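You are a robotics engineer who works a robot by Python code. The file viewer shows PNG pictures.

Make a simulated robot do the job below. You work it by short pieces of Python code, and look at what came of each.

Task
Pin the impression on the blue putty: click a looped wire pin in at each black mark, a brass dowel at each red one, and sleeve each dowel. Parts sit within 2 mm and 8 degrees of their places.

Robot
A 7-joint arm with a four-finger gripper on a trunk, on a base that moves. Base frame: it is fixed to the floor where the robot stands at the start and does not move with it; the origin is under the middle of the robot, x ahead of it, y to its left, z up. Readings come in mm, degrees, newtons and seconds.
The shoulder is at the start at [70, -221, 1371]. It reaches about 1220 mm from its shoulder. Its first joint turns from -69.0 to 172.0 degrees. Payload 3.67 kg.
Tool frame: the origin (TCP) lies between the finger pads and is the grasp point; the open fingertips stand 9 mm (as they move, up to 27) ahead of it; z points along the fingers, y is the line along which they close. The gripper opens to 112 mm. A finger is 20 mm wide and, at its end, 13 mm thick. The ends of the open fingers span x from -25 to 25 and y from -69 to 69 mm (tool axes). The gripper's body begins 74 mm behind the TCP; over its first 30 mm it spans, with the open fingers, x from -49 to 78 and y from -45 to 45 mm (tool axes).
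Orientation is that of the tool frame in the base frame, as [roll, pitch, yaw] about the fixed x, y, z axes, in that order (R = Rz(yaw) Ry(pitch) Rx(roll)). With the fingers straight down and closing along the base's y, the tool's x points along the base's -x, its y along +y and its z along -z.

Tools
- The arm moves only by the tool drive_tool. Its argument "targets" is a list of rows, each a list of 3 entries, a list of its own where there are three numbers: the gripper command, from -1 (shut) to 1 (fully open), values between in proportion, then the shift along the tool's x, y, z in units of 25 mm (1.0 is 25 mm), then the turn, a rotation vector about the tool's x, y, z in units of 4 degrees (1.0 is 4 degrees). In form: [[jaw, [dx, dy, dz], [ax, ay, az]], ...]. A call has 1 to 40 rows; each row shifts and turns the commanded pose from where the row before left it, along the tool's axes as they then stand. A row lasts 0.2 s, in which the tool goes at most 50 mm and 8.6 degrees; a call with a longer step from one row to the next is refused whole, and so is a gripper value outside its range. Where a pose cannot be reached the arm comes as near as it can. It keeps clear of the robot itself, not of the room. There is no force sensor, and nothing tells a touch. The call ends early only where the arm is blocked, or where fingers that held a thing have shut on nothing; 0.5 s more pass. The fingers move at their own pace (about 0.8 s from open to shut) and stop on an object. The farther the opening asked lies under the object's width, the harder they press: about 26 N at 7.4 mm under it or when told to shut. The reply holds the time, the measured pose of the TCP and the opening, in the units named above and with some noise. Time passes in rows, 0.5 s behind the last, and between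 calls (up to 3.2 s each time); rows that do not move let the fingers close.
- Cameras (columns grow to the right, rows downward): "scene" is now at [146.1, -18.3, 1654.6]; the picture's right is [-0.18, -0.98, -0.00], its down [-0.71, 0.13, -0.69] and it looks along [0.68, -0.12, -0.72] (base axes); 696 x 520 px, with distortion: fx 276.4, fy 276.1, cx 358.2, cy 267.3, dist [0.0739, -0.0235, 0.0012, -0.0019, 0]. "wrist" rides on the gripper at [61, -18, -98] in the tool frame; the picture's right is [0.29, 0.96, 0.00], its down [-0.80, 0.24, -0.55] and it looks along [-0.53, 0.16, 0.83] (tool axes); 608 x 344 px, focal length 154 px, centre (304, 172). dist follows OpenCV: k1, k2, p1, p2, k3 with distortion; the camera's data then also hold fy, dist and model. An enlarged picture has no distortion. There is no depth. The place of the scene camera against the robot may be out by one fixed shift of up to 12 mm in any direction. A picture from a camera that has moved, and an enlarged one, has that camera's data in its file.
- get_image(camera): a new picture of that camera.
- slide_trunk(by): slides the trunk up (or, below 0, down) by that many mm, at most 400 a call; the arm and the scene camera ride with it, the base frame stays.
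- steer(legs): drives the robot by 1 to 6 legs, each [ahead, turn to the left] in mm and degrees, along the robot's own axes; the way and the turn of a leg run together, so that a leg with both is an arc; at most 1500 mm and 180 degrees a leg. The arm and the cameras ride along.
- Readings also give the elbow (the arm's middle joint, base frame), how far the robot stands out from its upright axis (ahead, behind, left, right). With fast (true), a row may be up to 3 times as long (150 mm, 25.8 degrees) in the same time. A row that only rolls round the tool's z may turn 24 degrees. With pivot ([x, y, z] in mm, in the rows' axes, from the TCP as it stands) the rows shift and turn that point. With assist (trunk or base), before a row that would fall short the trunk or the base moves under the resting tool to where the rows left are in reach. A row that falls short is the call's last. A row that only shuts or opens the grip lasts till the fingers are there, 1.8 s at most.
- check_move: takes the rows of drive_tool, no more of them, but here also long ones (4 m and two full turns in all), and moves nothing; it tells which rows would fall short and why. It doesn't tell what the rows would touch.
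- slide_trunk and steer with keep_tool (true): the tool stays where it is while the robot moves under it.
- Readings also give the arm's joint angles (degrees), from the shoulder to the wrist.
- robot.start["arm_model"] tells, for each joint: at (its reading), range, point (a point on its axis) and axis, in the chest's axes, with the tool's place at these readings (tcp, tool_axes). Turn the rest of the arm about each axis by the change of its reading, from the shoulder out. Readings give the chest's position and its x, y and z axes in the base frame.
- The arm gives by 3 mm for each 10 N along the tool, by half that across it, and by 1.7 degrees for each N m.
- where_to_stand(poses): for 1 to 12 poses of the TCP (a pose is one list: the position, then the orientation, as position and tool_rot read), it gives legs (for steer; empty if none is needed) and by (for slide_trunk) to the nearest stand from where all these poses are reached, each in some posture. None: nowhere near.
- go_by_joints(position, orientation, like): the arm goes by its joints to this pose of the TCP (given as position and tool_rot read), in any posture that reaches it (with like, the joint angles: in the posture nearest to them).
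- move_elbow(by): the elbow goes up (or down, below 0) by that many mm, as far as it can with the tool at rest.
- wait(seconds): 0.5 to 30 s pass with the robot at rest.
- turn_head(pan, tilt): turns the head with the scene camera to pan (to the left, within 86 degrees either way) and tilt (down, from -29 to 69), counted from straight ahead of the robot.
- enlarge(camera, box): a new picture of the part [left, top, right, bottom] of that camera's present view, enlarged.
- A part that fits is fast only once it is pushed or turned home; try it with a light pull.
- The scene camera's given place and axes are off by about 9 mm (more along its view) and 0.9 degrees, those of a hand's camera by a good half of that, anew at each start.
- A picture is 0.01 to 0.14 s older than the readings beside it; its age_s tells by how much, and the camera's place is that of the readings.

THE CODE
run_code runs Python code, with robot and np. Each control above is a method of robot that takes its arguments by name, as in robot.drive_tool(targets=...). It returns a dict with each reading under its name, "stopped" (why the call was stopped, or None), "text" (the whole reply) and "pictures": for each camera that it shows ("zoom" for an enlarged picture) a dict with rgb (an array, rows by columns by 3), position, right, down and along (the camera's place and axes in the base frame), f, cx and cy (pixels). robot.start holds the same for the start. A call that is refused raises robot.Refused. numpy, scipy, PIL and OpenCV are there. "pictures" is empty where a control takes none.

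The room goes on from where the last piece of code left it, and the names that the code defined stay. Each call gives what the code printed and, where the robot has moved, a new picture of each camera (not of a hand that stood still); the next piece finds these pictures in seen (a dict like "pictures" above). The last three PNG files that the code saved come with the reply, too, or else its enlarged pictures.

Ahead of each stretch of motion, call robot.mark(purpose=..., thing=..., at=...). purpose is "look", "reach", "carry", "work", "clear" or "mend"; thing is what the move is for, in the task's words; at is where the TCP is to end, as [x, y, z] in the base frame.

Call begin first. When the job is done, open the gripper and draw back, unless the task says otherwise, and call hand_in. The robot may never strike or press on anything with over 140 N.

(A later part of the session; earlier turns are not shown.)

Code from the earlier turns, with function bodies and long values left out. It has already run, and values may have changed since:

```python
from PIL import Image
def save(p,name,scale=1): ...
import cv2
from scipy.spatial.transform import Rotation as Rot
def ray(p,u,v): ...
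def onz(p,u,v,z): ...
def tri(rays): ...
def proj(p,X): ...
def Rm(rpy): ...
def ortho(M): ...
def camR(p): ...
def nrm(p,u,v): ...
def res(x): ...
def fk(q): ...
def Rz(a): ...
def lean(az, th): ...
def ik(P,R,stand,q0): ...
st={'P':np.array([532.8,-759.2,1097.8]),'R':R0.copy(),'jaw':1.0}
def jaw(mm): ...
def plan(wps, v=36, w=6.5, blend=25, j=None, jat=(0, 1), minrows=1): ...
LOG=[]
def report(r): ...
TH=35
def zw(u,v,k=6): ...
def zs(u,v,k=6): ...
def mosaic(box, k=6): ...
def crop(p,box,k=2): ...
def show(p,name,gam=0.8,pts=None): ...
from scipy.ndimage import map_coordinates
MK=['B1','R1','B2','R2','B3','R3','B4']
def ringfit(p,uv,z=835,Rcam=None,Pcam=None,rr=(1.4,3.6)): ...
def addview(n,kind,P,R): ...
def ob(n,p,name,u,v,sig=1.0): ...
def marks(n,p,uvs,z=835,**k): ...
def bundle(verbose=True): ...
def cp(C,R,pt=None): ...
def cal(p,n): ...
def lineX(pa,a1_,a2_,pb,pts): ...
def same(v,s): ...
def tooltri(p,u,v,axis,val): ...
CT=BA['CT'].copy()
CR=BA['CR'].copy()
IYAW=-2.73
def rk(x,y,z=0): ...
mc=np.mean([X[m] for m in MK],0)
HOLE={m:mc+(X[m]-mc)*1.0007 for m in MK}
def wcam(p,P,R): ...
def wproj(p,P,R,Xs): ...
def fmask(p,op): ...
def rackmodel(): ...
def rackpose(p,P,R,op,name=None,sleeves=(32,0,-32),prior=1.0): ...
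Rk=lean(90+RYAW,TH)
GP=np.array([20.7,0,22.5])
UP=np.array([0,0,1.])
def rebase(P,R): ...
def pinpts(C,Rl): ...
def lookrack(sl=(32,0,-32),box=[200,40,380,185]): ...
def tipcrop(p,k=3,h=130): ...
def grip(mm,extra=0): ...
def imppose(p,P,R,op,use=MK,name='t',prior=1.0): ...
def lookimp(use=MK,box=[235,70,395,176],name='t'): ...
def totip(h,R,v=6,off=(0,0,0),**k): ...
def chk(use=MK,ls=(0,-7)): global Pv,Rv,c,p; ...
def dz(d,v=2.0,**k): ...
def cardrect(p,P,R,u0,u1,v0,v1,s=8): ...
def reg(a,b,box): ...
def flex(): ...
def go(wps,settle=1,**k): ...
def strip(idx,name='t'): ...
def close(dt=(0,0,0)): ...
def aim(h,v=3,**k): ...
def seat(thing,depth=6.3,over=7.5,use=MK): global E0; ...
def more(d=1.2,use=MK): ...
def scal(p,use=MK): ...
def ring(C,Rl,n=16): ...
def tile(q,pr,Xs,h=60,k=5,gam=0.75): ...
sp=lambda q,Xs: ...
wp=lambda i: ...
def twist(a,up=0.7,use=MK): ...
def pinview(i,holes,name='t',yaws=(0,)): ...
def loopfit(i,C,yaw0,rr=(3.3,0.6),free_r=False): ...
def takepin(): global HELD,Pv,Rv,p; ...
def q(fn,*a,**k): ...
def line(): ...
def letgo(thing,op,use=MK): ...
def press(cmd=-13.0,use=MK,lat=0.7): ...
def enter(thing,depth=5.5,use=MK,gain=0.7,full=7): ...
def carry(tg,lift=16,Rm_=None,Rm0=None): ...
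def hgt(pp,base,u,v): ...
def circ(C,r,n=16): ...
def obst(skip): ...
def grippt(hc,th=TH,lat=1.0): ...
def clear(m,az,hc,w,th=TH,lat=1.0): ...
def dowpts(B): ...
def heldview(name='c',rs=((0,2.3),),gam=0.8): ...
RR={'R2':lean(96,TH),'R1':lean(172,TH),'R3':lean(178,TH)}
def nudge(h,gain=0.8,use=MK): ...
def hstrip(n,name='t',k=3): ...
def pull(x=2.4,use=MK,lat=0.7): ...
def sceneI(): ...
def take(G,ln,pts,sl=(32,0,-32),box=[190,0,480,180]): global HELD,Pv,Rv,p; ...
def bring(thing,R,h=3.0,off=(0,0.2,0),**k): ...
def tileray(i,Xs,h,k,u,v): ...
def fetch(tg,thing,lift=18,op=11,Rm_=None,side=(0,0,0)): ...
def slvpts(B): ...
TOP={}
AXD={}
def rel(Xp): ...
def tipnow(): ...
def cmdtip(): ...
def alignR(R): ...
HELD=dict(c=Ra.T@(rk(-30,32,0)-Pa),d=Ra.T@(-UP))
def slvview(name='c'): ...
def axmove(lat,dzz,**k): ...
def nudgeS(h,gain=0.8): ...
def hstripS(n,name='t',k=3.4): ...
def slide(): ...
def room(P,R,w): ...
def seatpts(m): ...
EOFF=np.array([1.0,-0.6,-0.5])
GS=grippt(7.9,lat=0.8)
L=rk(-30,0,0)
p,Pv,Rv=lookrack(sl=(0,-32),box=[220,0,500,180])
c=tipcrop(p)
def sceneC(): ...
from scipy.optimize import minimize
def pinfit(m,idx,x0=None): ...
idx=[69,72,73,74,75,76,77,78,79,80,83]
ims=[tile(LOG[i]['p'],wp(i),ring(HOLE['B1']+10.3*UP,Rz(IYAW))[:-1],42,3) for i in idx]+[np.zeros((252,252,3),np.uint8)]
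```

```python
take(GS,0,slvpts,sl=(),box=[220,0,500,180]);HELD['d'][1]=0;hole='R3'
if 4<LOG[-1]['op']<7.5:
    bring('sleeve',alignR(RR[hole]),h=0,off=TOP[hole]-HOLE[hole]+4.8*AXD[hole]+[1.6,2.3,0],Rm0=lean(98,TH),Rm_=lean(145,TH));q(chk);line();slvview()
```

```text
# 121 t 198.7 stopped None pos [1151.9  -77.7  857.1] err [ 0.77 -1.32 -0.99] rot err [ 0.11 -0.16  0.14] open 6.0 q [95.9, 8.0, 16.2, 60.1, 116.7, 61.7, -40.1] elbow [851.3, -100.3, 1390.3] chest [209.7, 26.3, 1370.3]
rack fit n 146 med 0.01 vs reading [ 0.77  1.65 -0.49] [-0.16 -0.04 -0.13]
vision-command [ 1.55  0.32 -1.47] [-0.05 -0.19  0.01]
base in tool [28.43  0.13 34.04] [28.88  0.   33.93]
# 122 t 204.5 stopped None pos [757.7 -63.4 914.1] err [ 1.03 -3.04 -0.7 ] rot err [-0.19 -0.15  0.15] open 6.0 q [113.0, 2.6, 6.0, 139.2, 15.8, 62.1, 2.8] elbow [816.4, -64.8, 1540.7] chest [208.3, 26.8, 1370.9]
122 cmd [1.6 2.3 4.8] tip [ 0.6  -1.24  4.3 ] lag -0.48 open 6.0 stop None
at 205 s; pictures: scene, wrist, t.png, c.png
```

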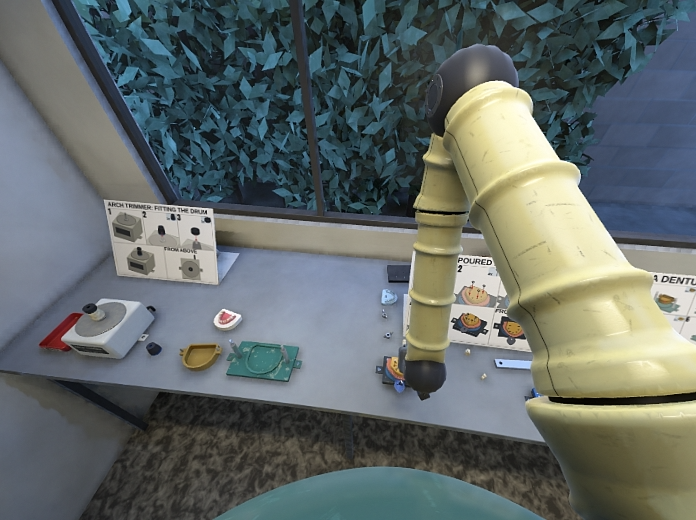

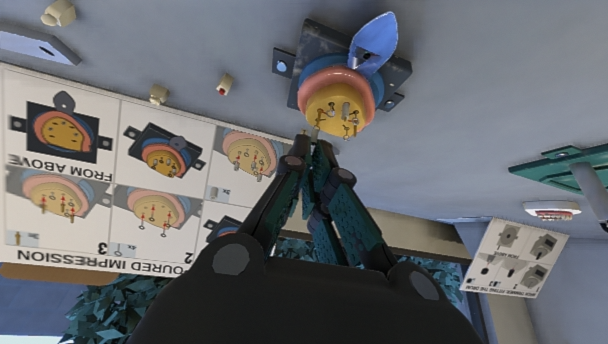

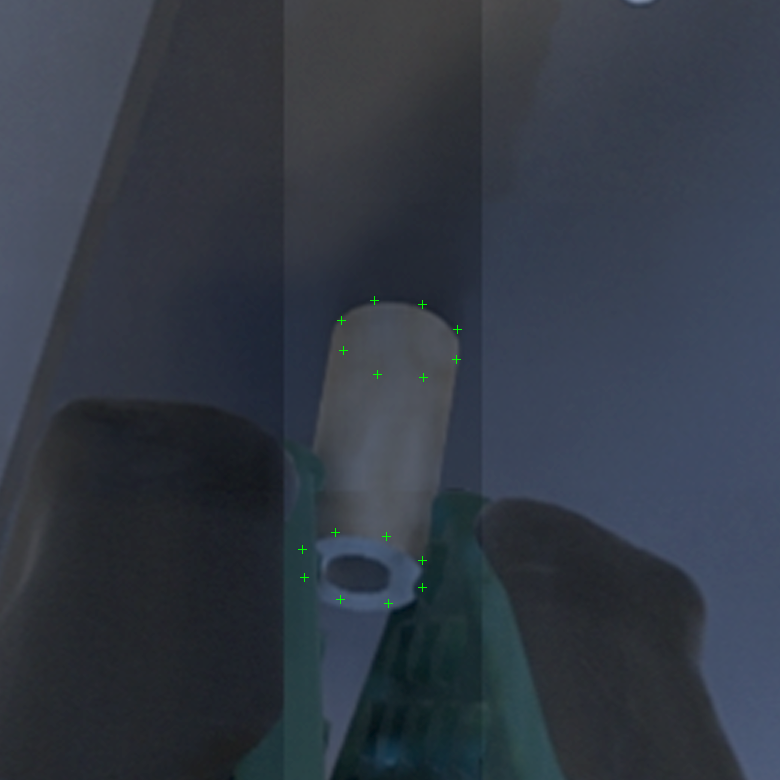

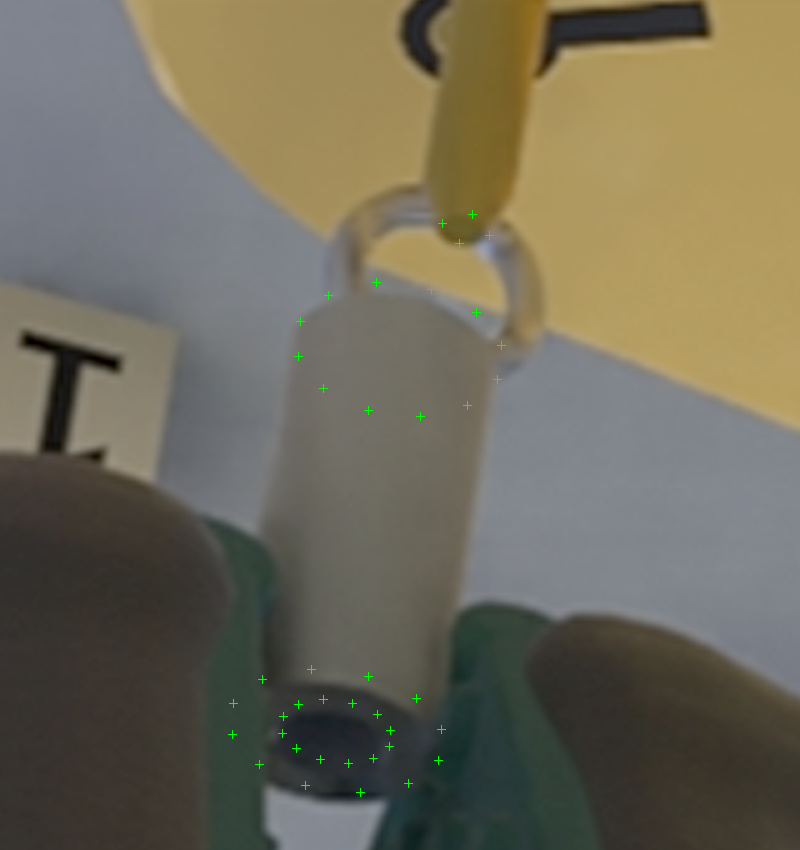

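```python
print(TOP,AXD,HOLE,GS,GP,EOFF)
line();slvview()
```

```text
{'R1': array([752.36, -25.34, 865.95]), 'R2': array([736.53, -43.24, 865.87]), 'R3': array([751.38, -61.38, 865.81])} {'R1': array([-0.04, -0.02,  1.  ]), 'R2': array([-0.03, -0.05,  1.  ]), 'R3': array([-0.  , -0.02,  1.  ])} {'B1': array([765.32, -27.81, 847.97]), 'R1': array([753.11, -25.  , 847.97]), 'B2': array([741.97, -30.72, 847.97]), 'R2': array([737.12, -42.26, 847.97]), 'B3': array([740.85, -54.21, 847.97]), 'R3': array([751.39, -60.92, 847.97]), 'B4': array([763.82, -59.28, 847.97])} [28.88  0.   33.93] [20.7  0.  22.5] [ 1.  -0.6 -0.5]
122 cmd [1.6 2.3 4.8] tip [ 0.6  -1.24  4.3 ] lag -0.48 open 6.0 stop None
at 205 s; pictures: c.png
```

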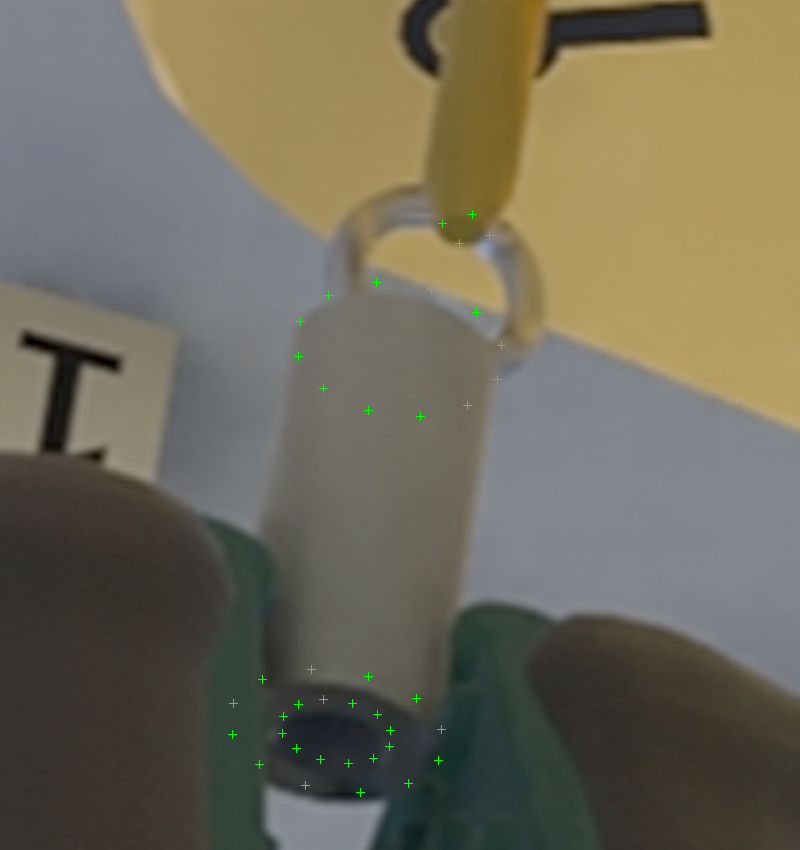

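```python
HELD['c']=HELD['c']-0.2*HELD['d']+0.2*np.array([-0.82,0,0.57]);HELD['tip']=HELD['c'].copy()
robot.mark(purpose='carry',thing='sleeve',at=cp(TOP[hole]+1.8*AXD[hole],st['R'],HELD['tip'])[0].tolist())
nudgeS(1.8);slvview()
```

```text
123 cmd [1.16 3.29 2.3 ] tip [ 0.6  -0.07  0.58] lag -1.7 open 6.0 stop None
at 206 s; pictures: scene, wrist, c.png
```

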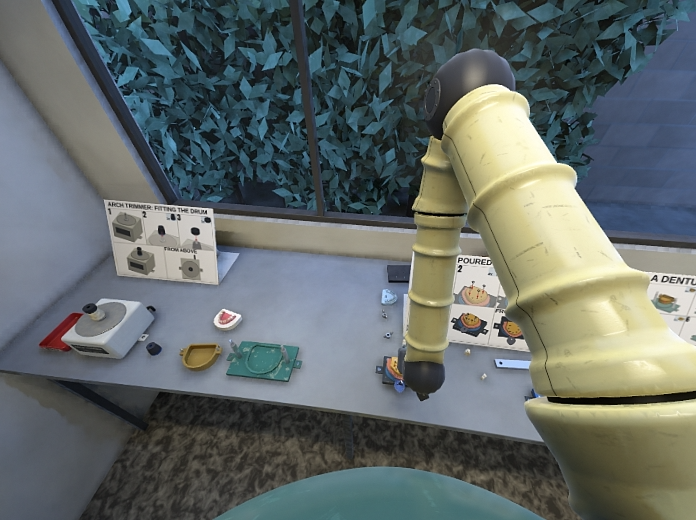

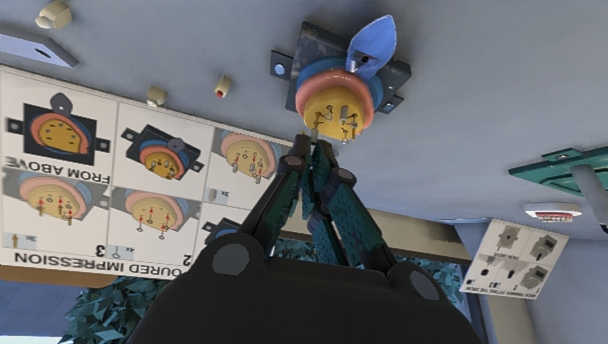

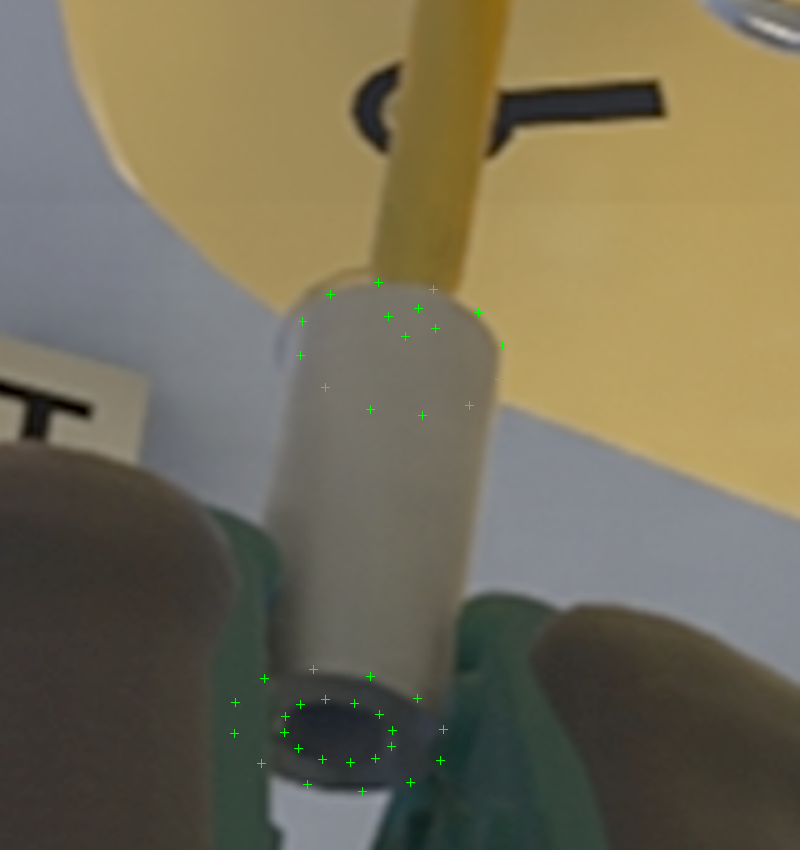

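```python
ok=slide();print(ok,room(Pv,Rv,6),room(Pv,Rv,11));slvview();hstripS(4)
```

```text
124 cmd [ 0.8   3.33 -3.5 ] tip [-0.   -0.42 -5.58] lag -2.07 open 6.0 stop None
125 cmd [ 0.8   3.58 -9.5 ] tip [  0.21   0.07 -11.03] lag -1.51 open 6.0 stop None
126 cmd [  0.68   3.54 -15.5 ] tip [ -0.13   0.34 -16.52] lag -1.0 open 6.0 stop None
True 3.7 3.7
at 210 s; pictures: scene, wrist, c.png, t.png
```

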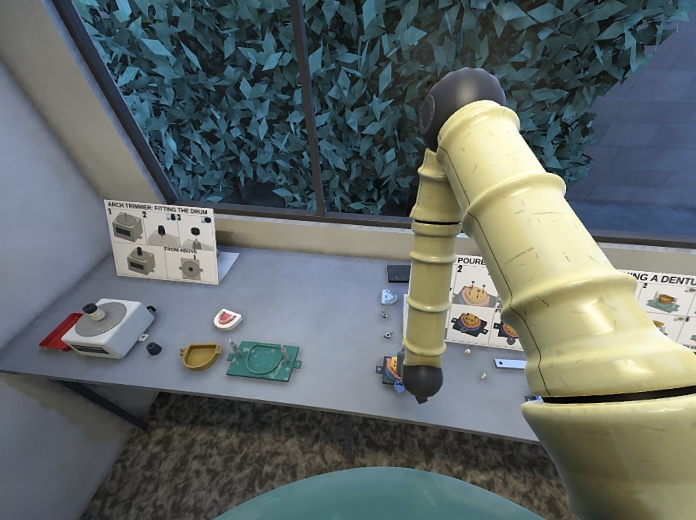

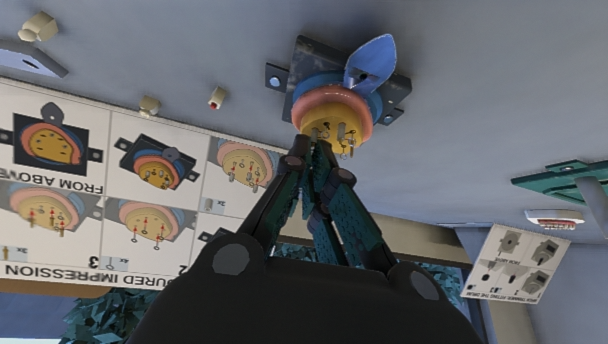

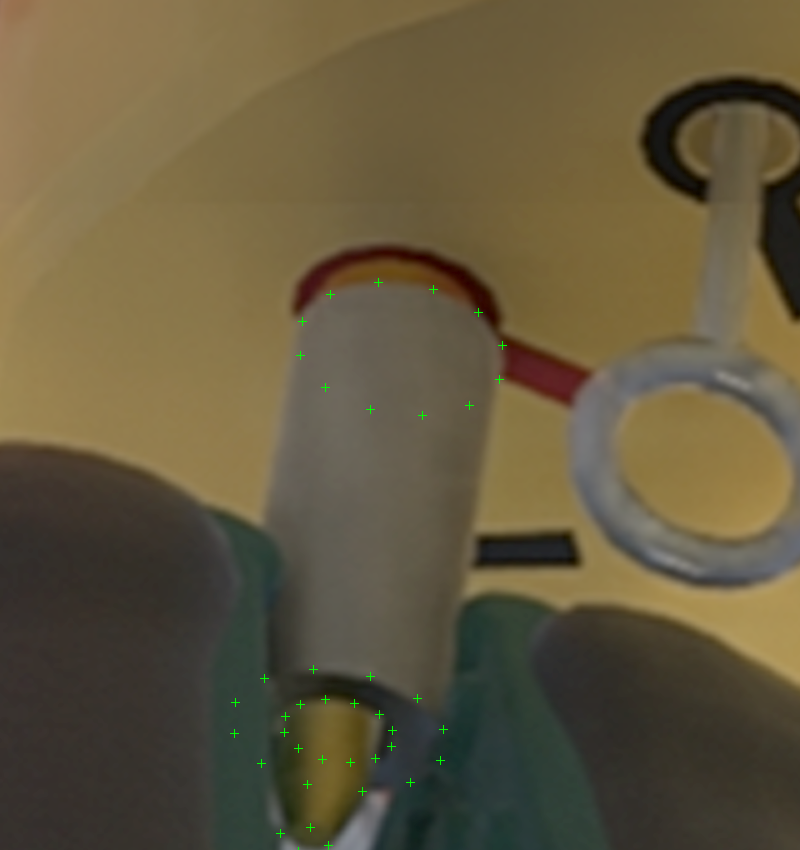

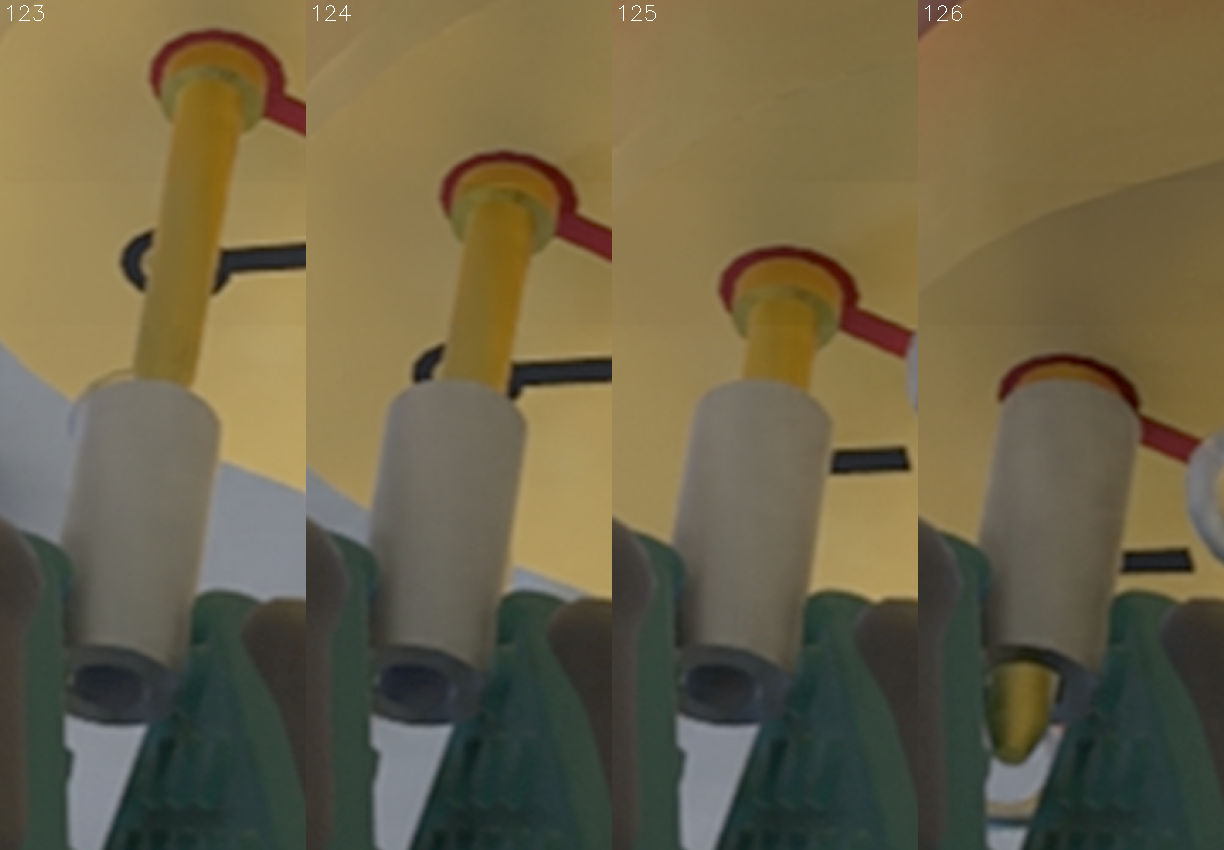

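```python
t=tipnow();axmove(-0.5*t[:2],-20.5-cmdtip()[2],v=2.6,settle=1)
if abs(tipnow()[2]+16.6)<0.8:
    pull(0.4,lat=0);print(room(Pv,Rv,11),room(Pv,Rv,17))
slvview();hstripS(3)
```

```text
127 cmd [  0.74   3.36 -20.5 ] tip [ -0.19   0.32 -16.9 ] lag 3.62 open 6.0 stop None
128 cmd [  0.74   3.45 -16.5 ] tip [ -0.17   0.32 -16.81] lag -0.29 open 6.0 stop None
  rose 0.09
3.48 3.48
at 211 s; pictures: scene, wrist, c.png, t.png
```

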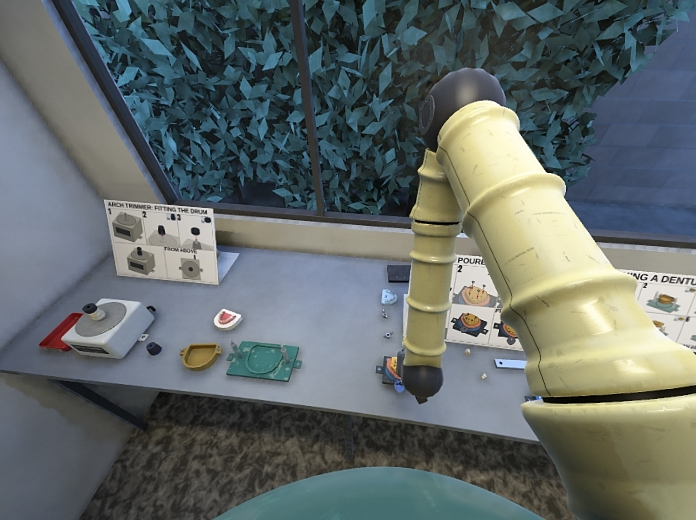

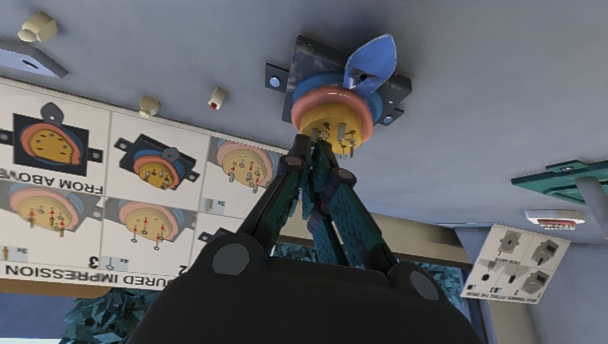

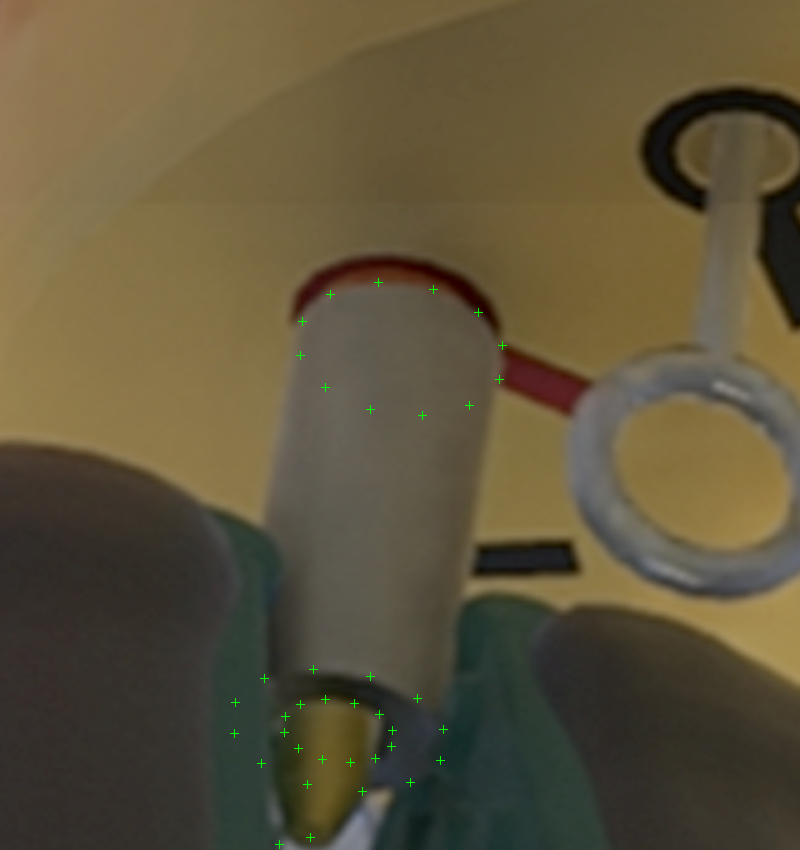

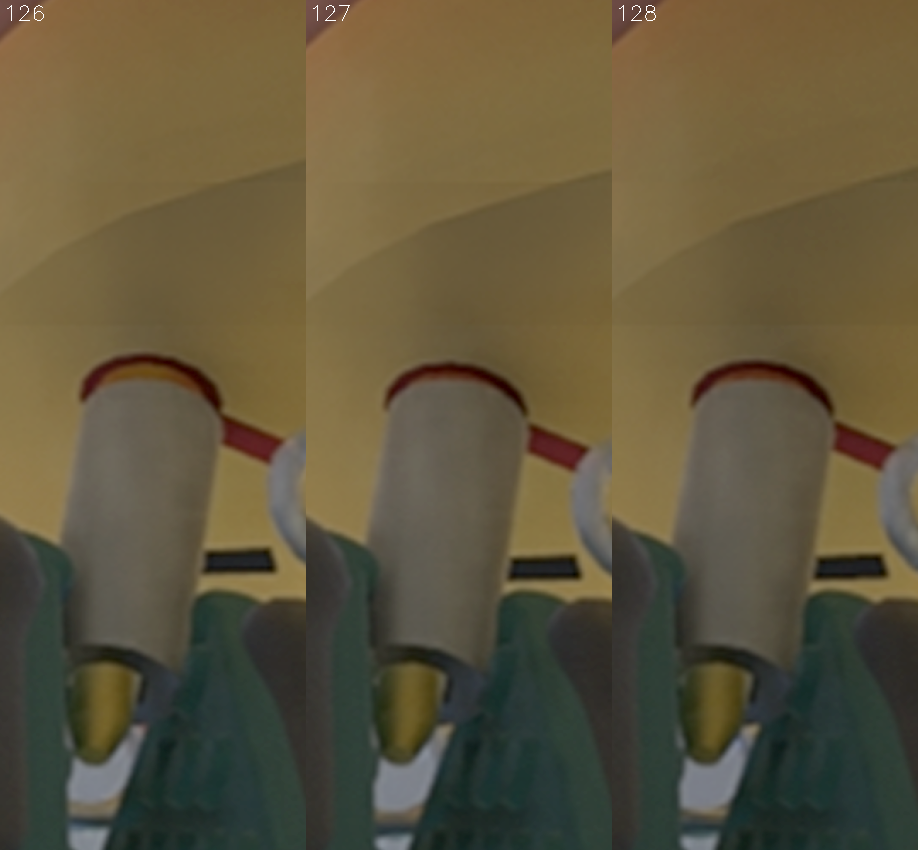

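```python
letgo('sleeve',14)
im=tile(p,wp(len(LOG)-1),seatpts(hole),75,5)
print(type(im))
try: Image.fromarray(im).save('t.png')
except Exception as e: print(e)
print('sleeve top in tool',Rv.T@(HOLE[hole]+14.4*UP-Pv),'vision-cmd',Pv-st['P'])
```

```text
129 cmd [  0.74   3.45 -16.5 ] tip [  0.14   0.06 -18.  ] lag -1.48 open 14.1 stop None
  sprang -1.19
<class 'numpy.ndarray'>
sleeve top in tool [19.87  0.37 22.02] vision-cmd [-0.75 -3.22 -1.48]
at 212 s; pictures: scene, wrist, c.png, t.png
```

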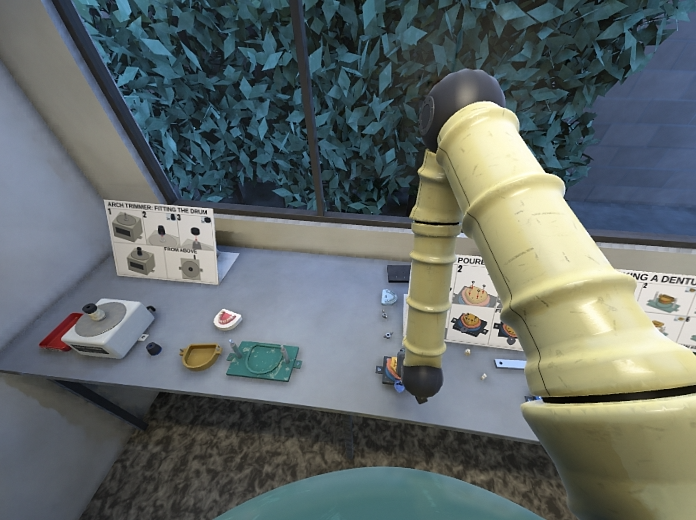

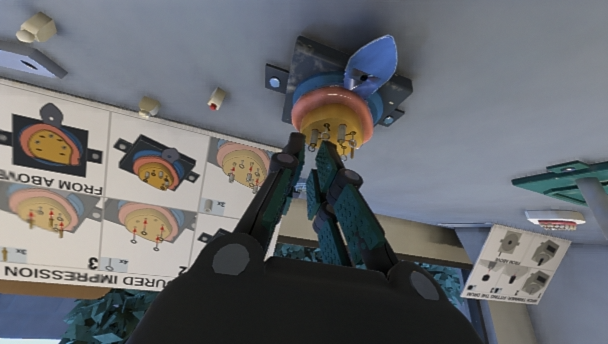

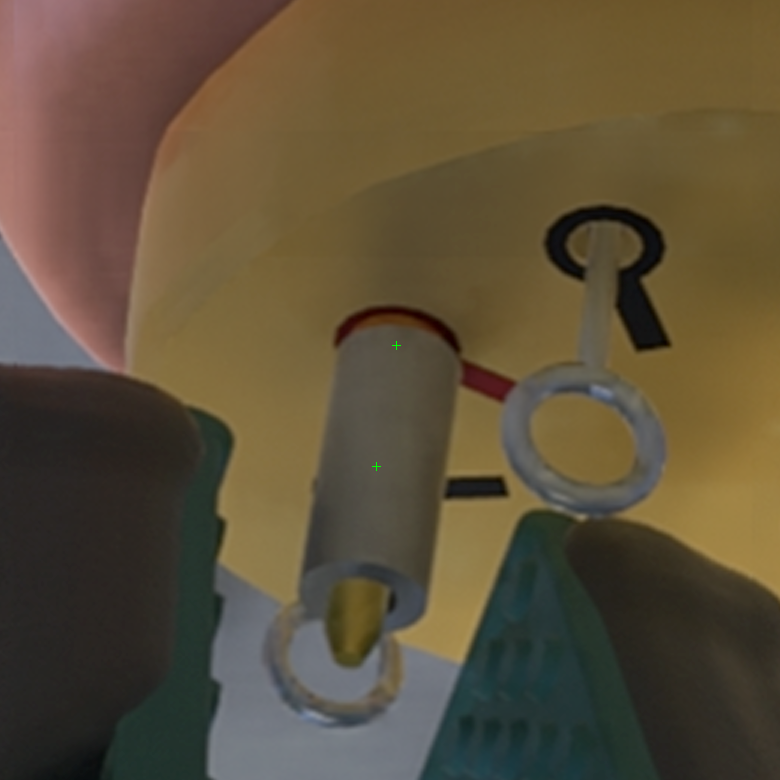

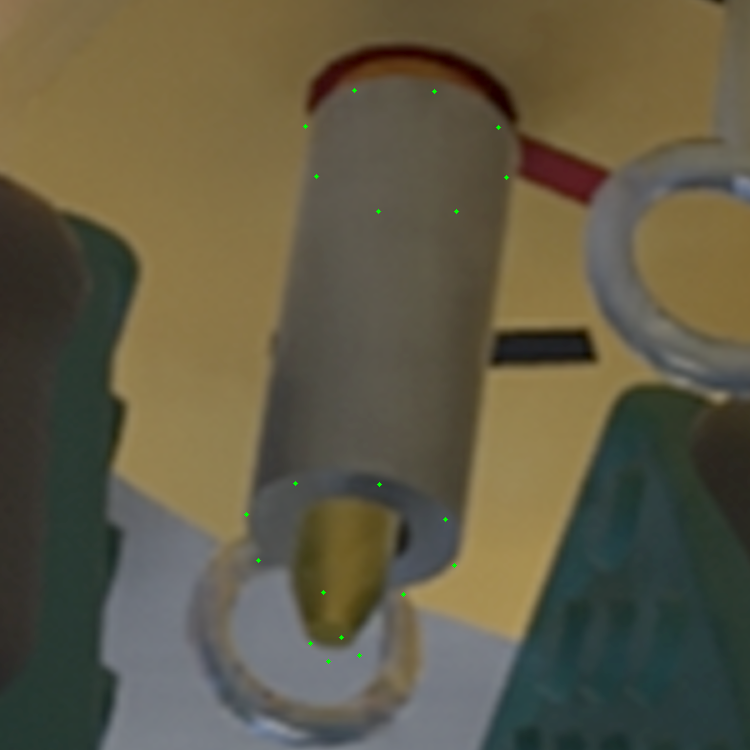

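```python
ims=[pinfit('B1',[122,123]),pinfit('B3',[128,129]),pinfit('B2',[122,123])]
Image.fromarray(np.vstack(ims)).save('t.png')
Rb=lean(177.3,TH);Gb=grippt(-4,TH,0.3);Lb=HOLE['B1']+[0.46,0.5,10.85]
h0=hole;hole='B1';tg=cp(Lb,Rb,Gb);print(Gb,room(*tg,14),room(*tg,7),room(tg[0]-1*UP,tg[1],14));hole=h0
print(np.degrees(Rot.from_matrix(Rv@st['R'].T).as_rotvec()),np.degrees(Rot.from_matrix(Rb@st['R'].T).as_rotvec()))
```

```text
B1 dx,dy,height,yaw [-0.17  0.32 11.15 -4.97] lean 1.4
B3 dx,dy,height,yaw [ 0.07  0.02 10.3   1.6 ] lean 0.3
B2 dx,dy,height,yaw [0.29 0.05 9.74 0.68] lean 1.3
[22.46  0.   23.9 ] 3.1 3.1 2.52
[-0.17 -0.21  0.15] [-1.24  0.1  -0.7 ]
at 212 s; pictures: t.png
```

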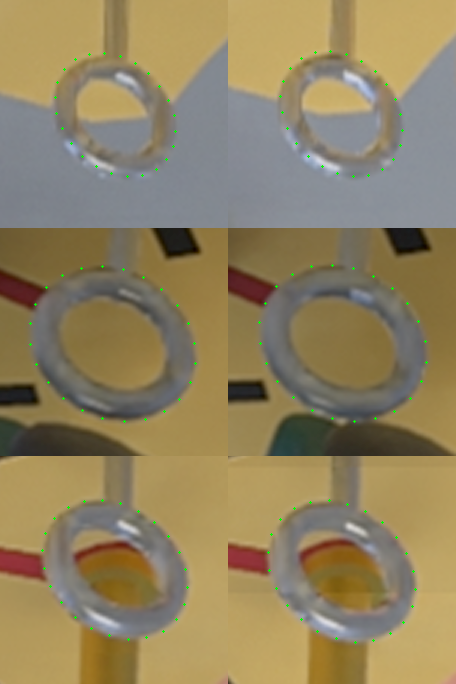

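```python
hole='B1';TOP['B1']=HOLE['B1'].copy();AXD['B1']=UP.copy()
Gb=grippt(-3.8,TH,0.1);Lb=HOLE['B1']+[0.3,0.45,10.9];dd=Rb.T@(-UP)
HELD=dict(c=Gb.copy(),d=dd,tip=Gb+10.2*dd)
tg=cp(Lb+[0.9,3.2,1.5]+3.5*UP,Rb,Gb)
robot.mark(purpose='mend',thing='looped wire pin',at=(tg[0]-3.5*UP).tolist())
P0,R0=st['P'].copy(),st['R'].copy()
r1=[[st['jaw'],(R0.T@UP*d/25).tolist(),[0,0,0]] for d in(2.5,6,7.5)]
rebase(P0+16*UP,R0)
r2,P2,R2,path=plan([(P0+24*UP+[2,4,0],R0),(tg[0]+20*UP-[2,4,0],Rb),(tg[0]+12*UP,Rb)],v=16,blend=6)
r3=[[st['jaw'],(R2.T@UP*d/25).tolist(),[0,0,0]] for d in(-5.5,-3.5,-2,-1,0,0)]
print(path-HOLE['B1'])
r=robot.drive_tool(targets=r1+r2+r3);rebase(*tg);q(report,r);print(r['stopped'])
q(chk);line();print('loop in tool - G',Rv.T@(Lb-Pv)-Gb,'world',Lb-(Pv+Rv@Gb),'room',room(Pv,Rv,14))
Image.fromarray(pinfit('B1',[122,123,len(LOG)-1])).save('t.png')
```

```text
[[-13.97 -28.67  27.43]
 [-11.85 -24.25  32.33]
 [ -6.76 -13.16  32.49]
 [ -1.67  -2.06  31.68]
 [  0.45   2.36  26.66]
 [  1.1    3.65  24.1 ]]
None
130 cmd [1.2  3.65 5.7 ] tip [0.06 0.52 3.86] lag -1.82 open 14.1 stop None
loop in tool - G [ 1.59 -0.05  2.75] world [ 0.29 -0.05 -3.16] room 4.8
B1 dx,dy,height,yaw [-0.08  0.38 11.17 -4.81] lean 1.5
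at 215 s; pictures: scene, wrist, c.png, t.png
```

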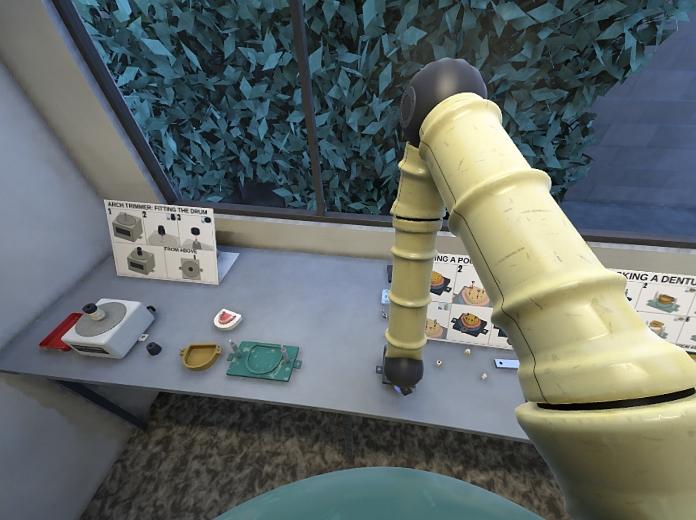

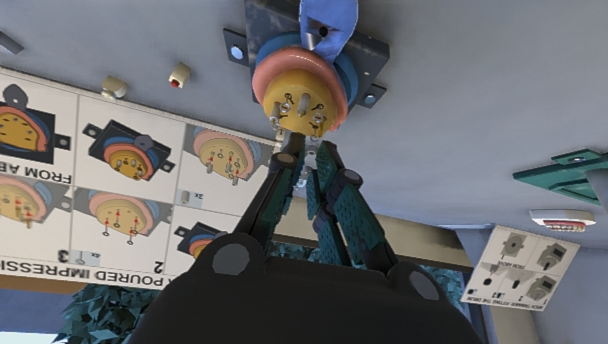

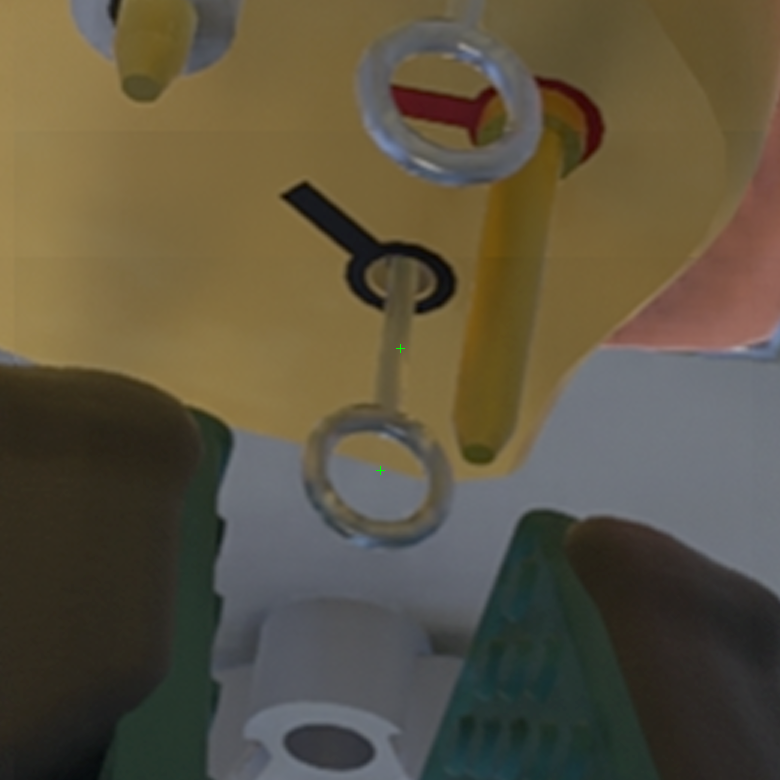

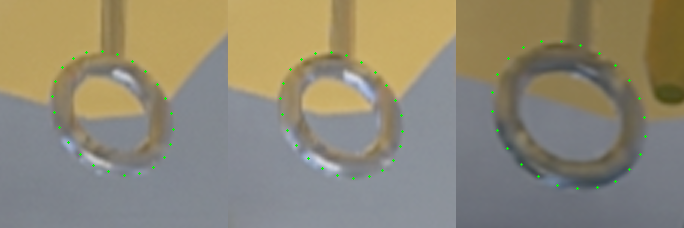

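```python
Lb=HOLE['B1']+[0.2,0.42,11.0]
e=Lb-(Pv+Rv@Gb);close(st['R'].T@e)
q(chk);line();print('loop in tool',Rv.T@(Lb-Pv),'room',room(Pv,Rv,8))
```

```text
# 131 t 216.8 stopped None pos [773.1 -27.3 891.2] err [ 1.51 -2.83 -2.27] rot err [-0.24  0.11  0.03] open 7.7 q [111.3, -1.2, 8.8, 134.4, 21.8, 59.0, 1.6] elbow [811.2, -30.1, 1524.4] chest [210.6, 25.2, 1370.2]
131 cmd [1.39 3.57 2.64] tip [0.19 0.11 0.32] lag -2.32 open 7.7 stop None
loop in tool [22.47  0.29 23.54] room 2.99
at 217 s; pictures: scene, wrist, c.png
```

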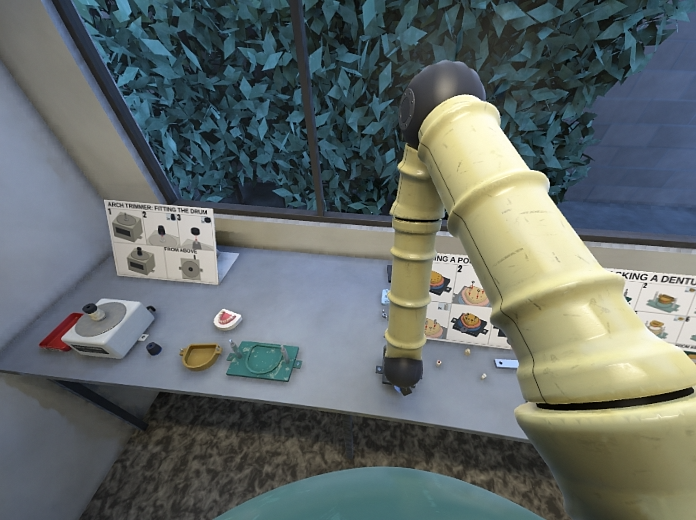

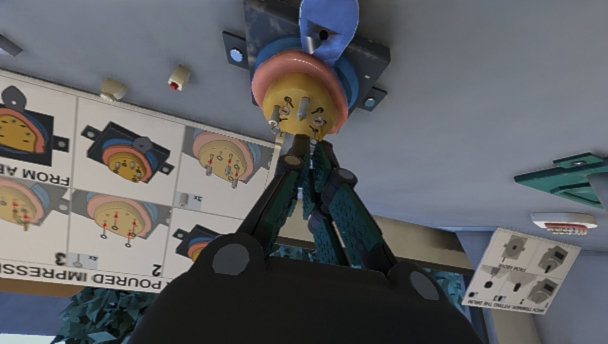

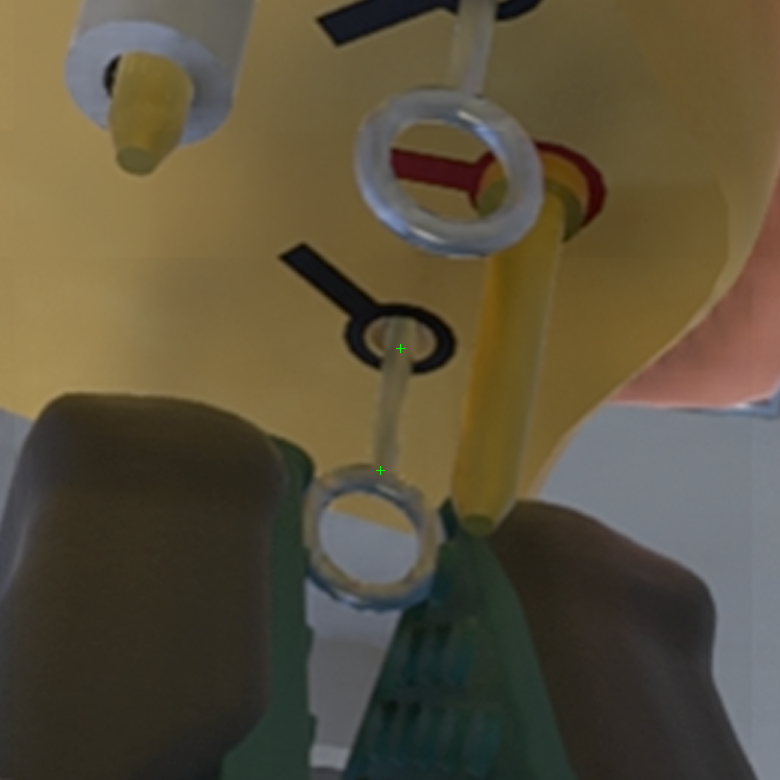

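```python
robot.mark(purpose='mend',thing='looped wire pin',at=(st['P']-1*UP).tolist())
press(-3.8,lat=0.5);print(room(Pv,Rv,8))
def strip(idx,name='t',k=4.5):
    ims=[]
    for i in idx:
        l=LOG[i];u=wproj(l['p'],l['Pv'],l['Rv'],HOLE[hole]+7*UP)[0].round();c_=crop(l['p'],[u[0]-35,u[1]-75,u[0]+35,u[1]+75],k)
        im=np.ascontiguousarray((255*(c_['rgb']/255.)**0.7).astype(np.uint8));cv2.putText(im,str(i),(3,20),0,0.7,(255,255,255),1)
        ph=np.radians(np.arange(0,360,20))
        for a in wproj(c_,l['Pv'],l['Rv'],HOLE[hole]+10.2*UP+(Rz(IYAW)@np.array([0*ph,3.2*np.cos(ph),3.2*np.sin(ph)])).T): cv2.circle(im,(int(round(a[0])),int(round(a[1]))),1,(0,255,0),-1)
        ims.append(im)
    Image.fromarray(np.hstack(ims)).save(name+'.png')
strip([130,131,132])
```

```text
132 cmd [ 1.77  3.48 -3.8 ] tip [ 0.46  1.09 -1.47] lag 2.33 open 7.7 stop None
2.15
at 218 s; pictures: scene, wrist, c.png, t.png
```

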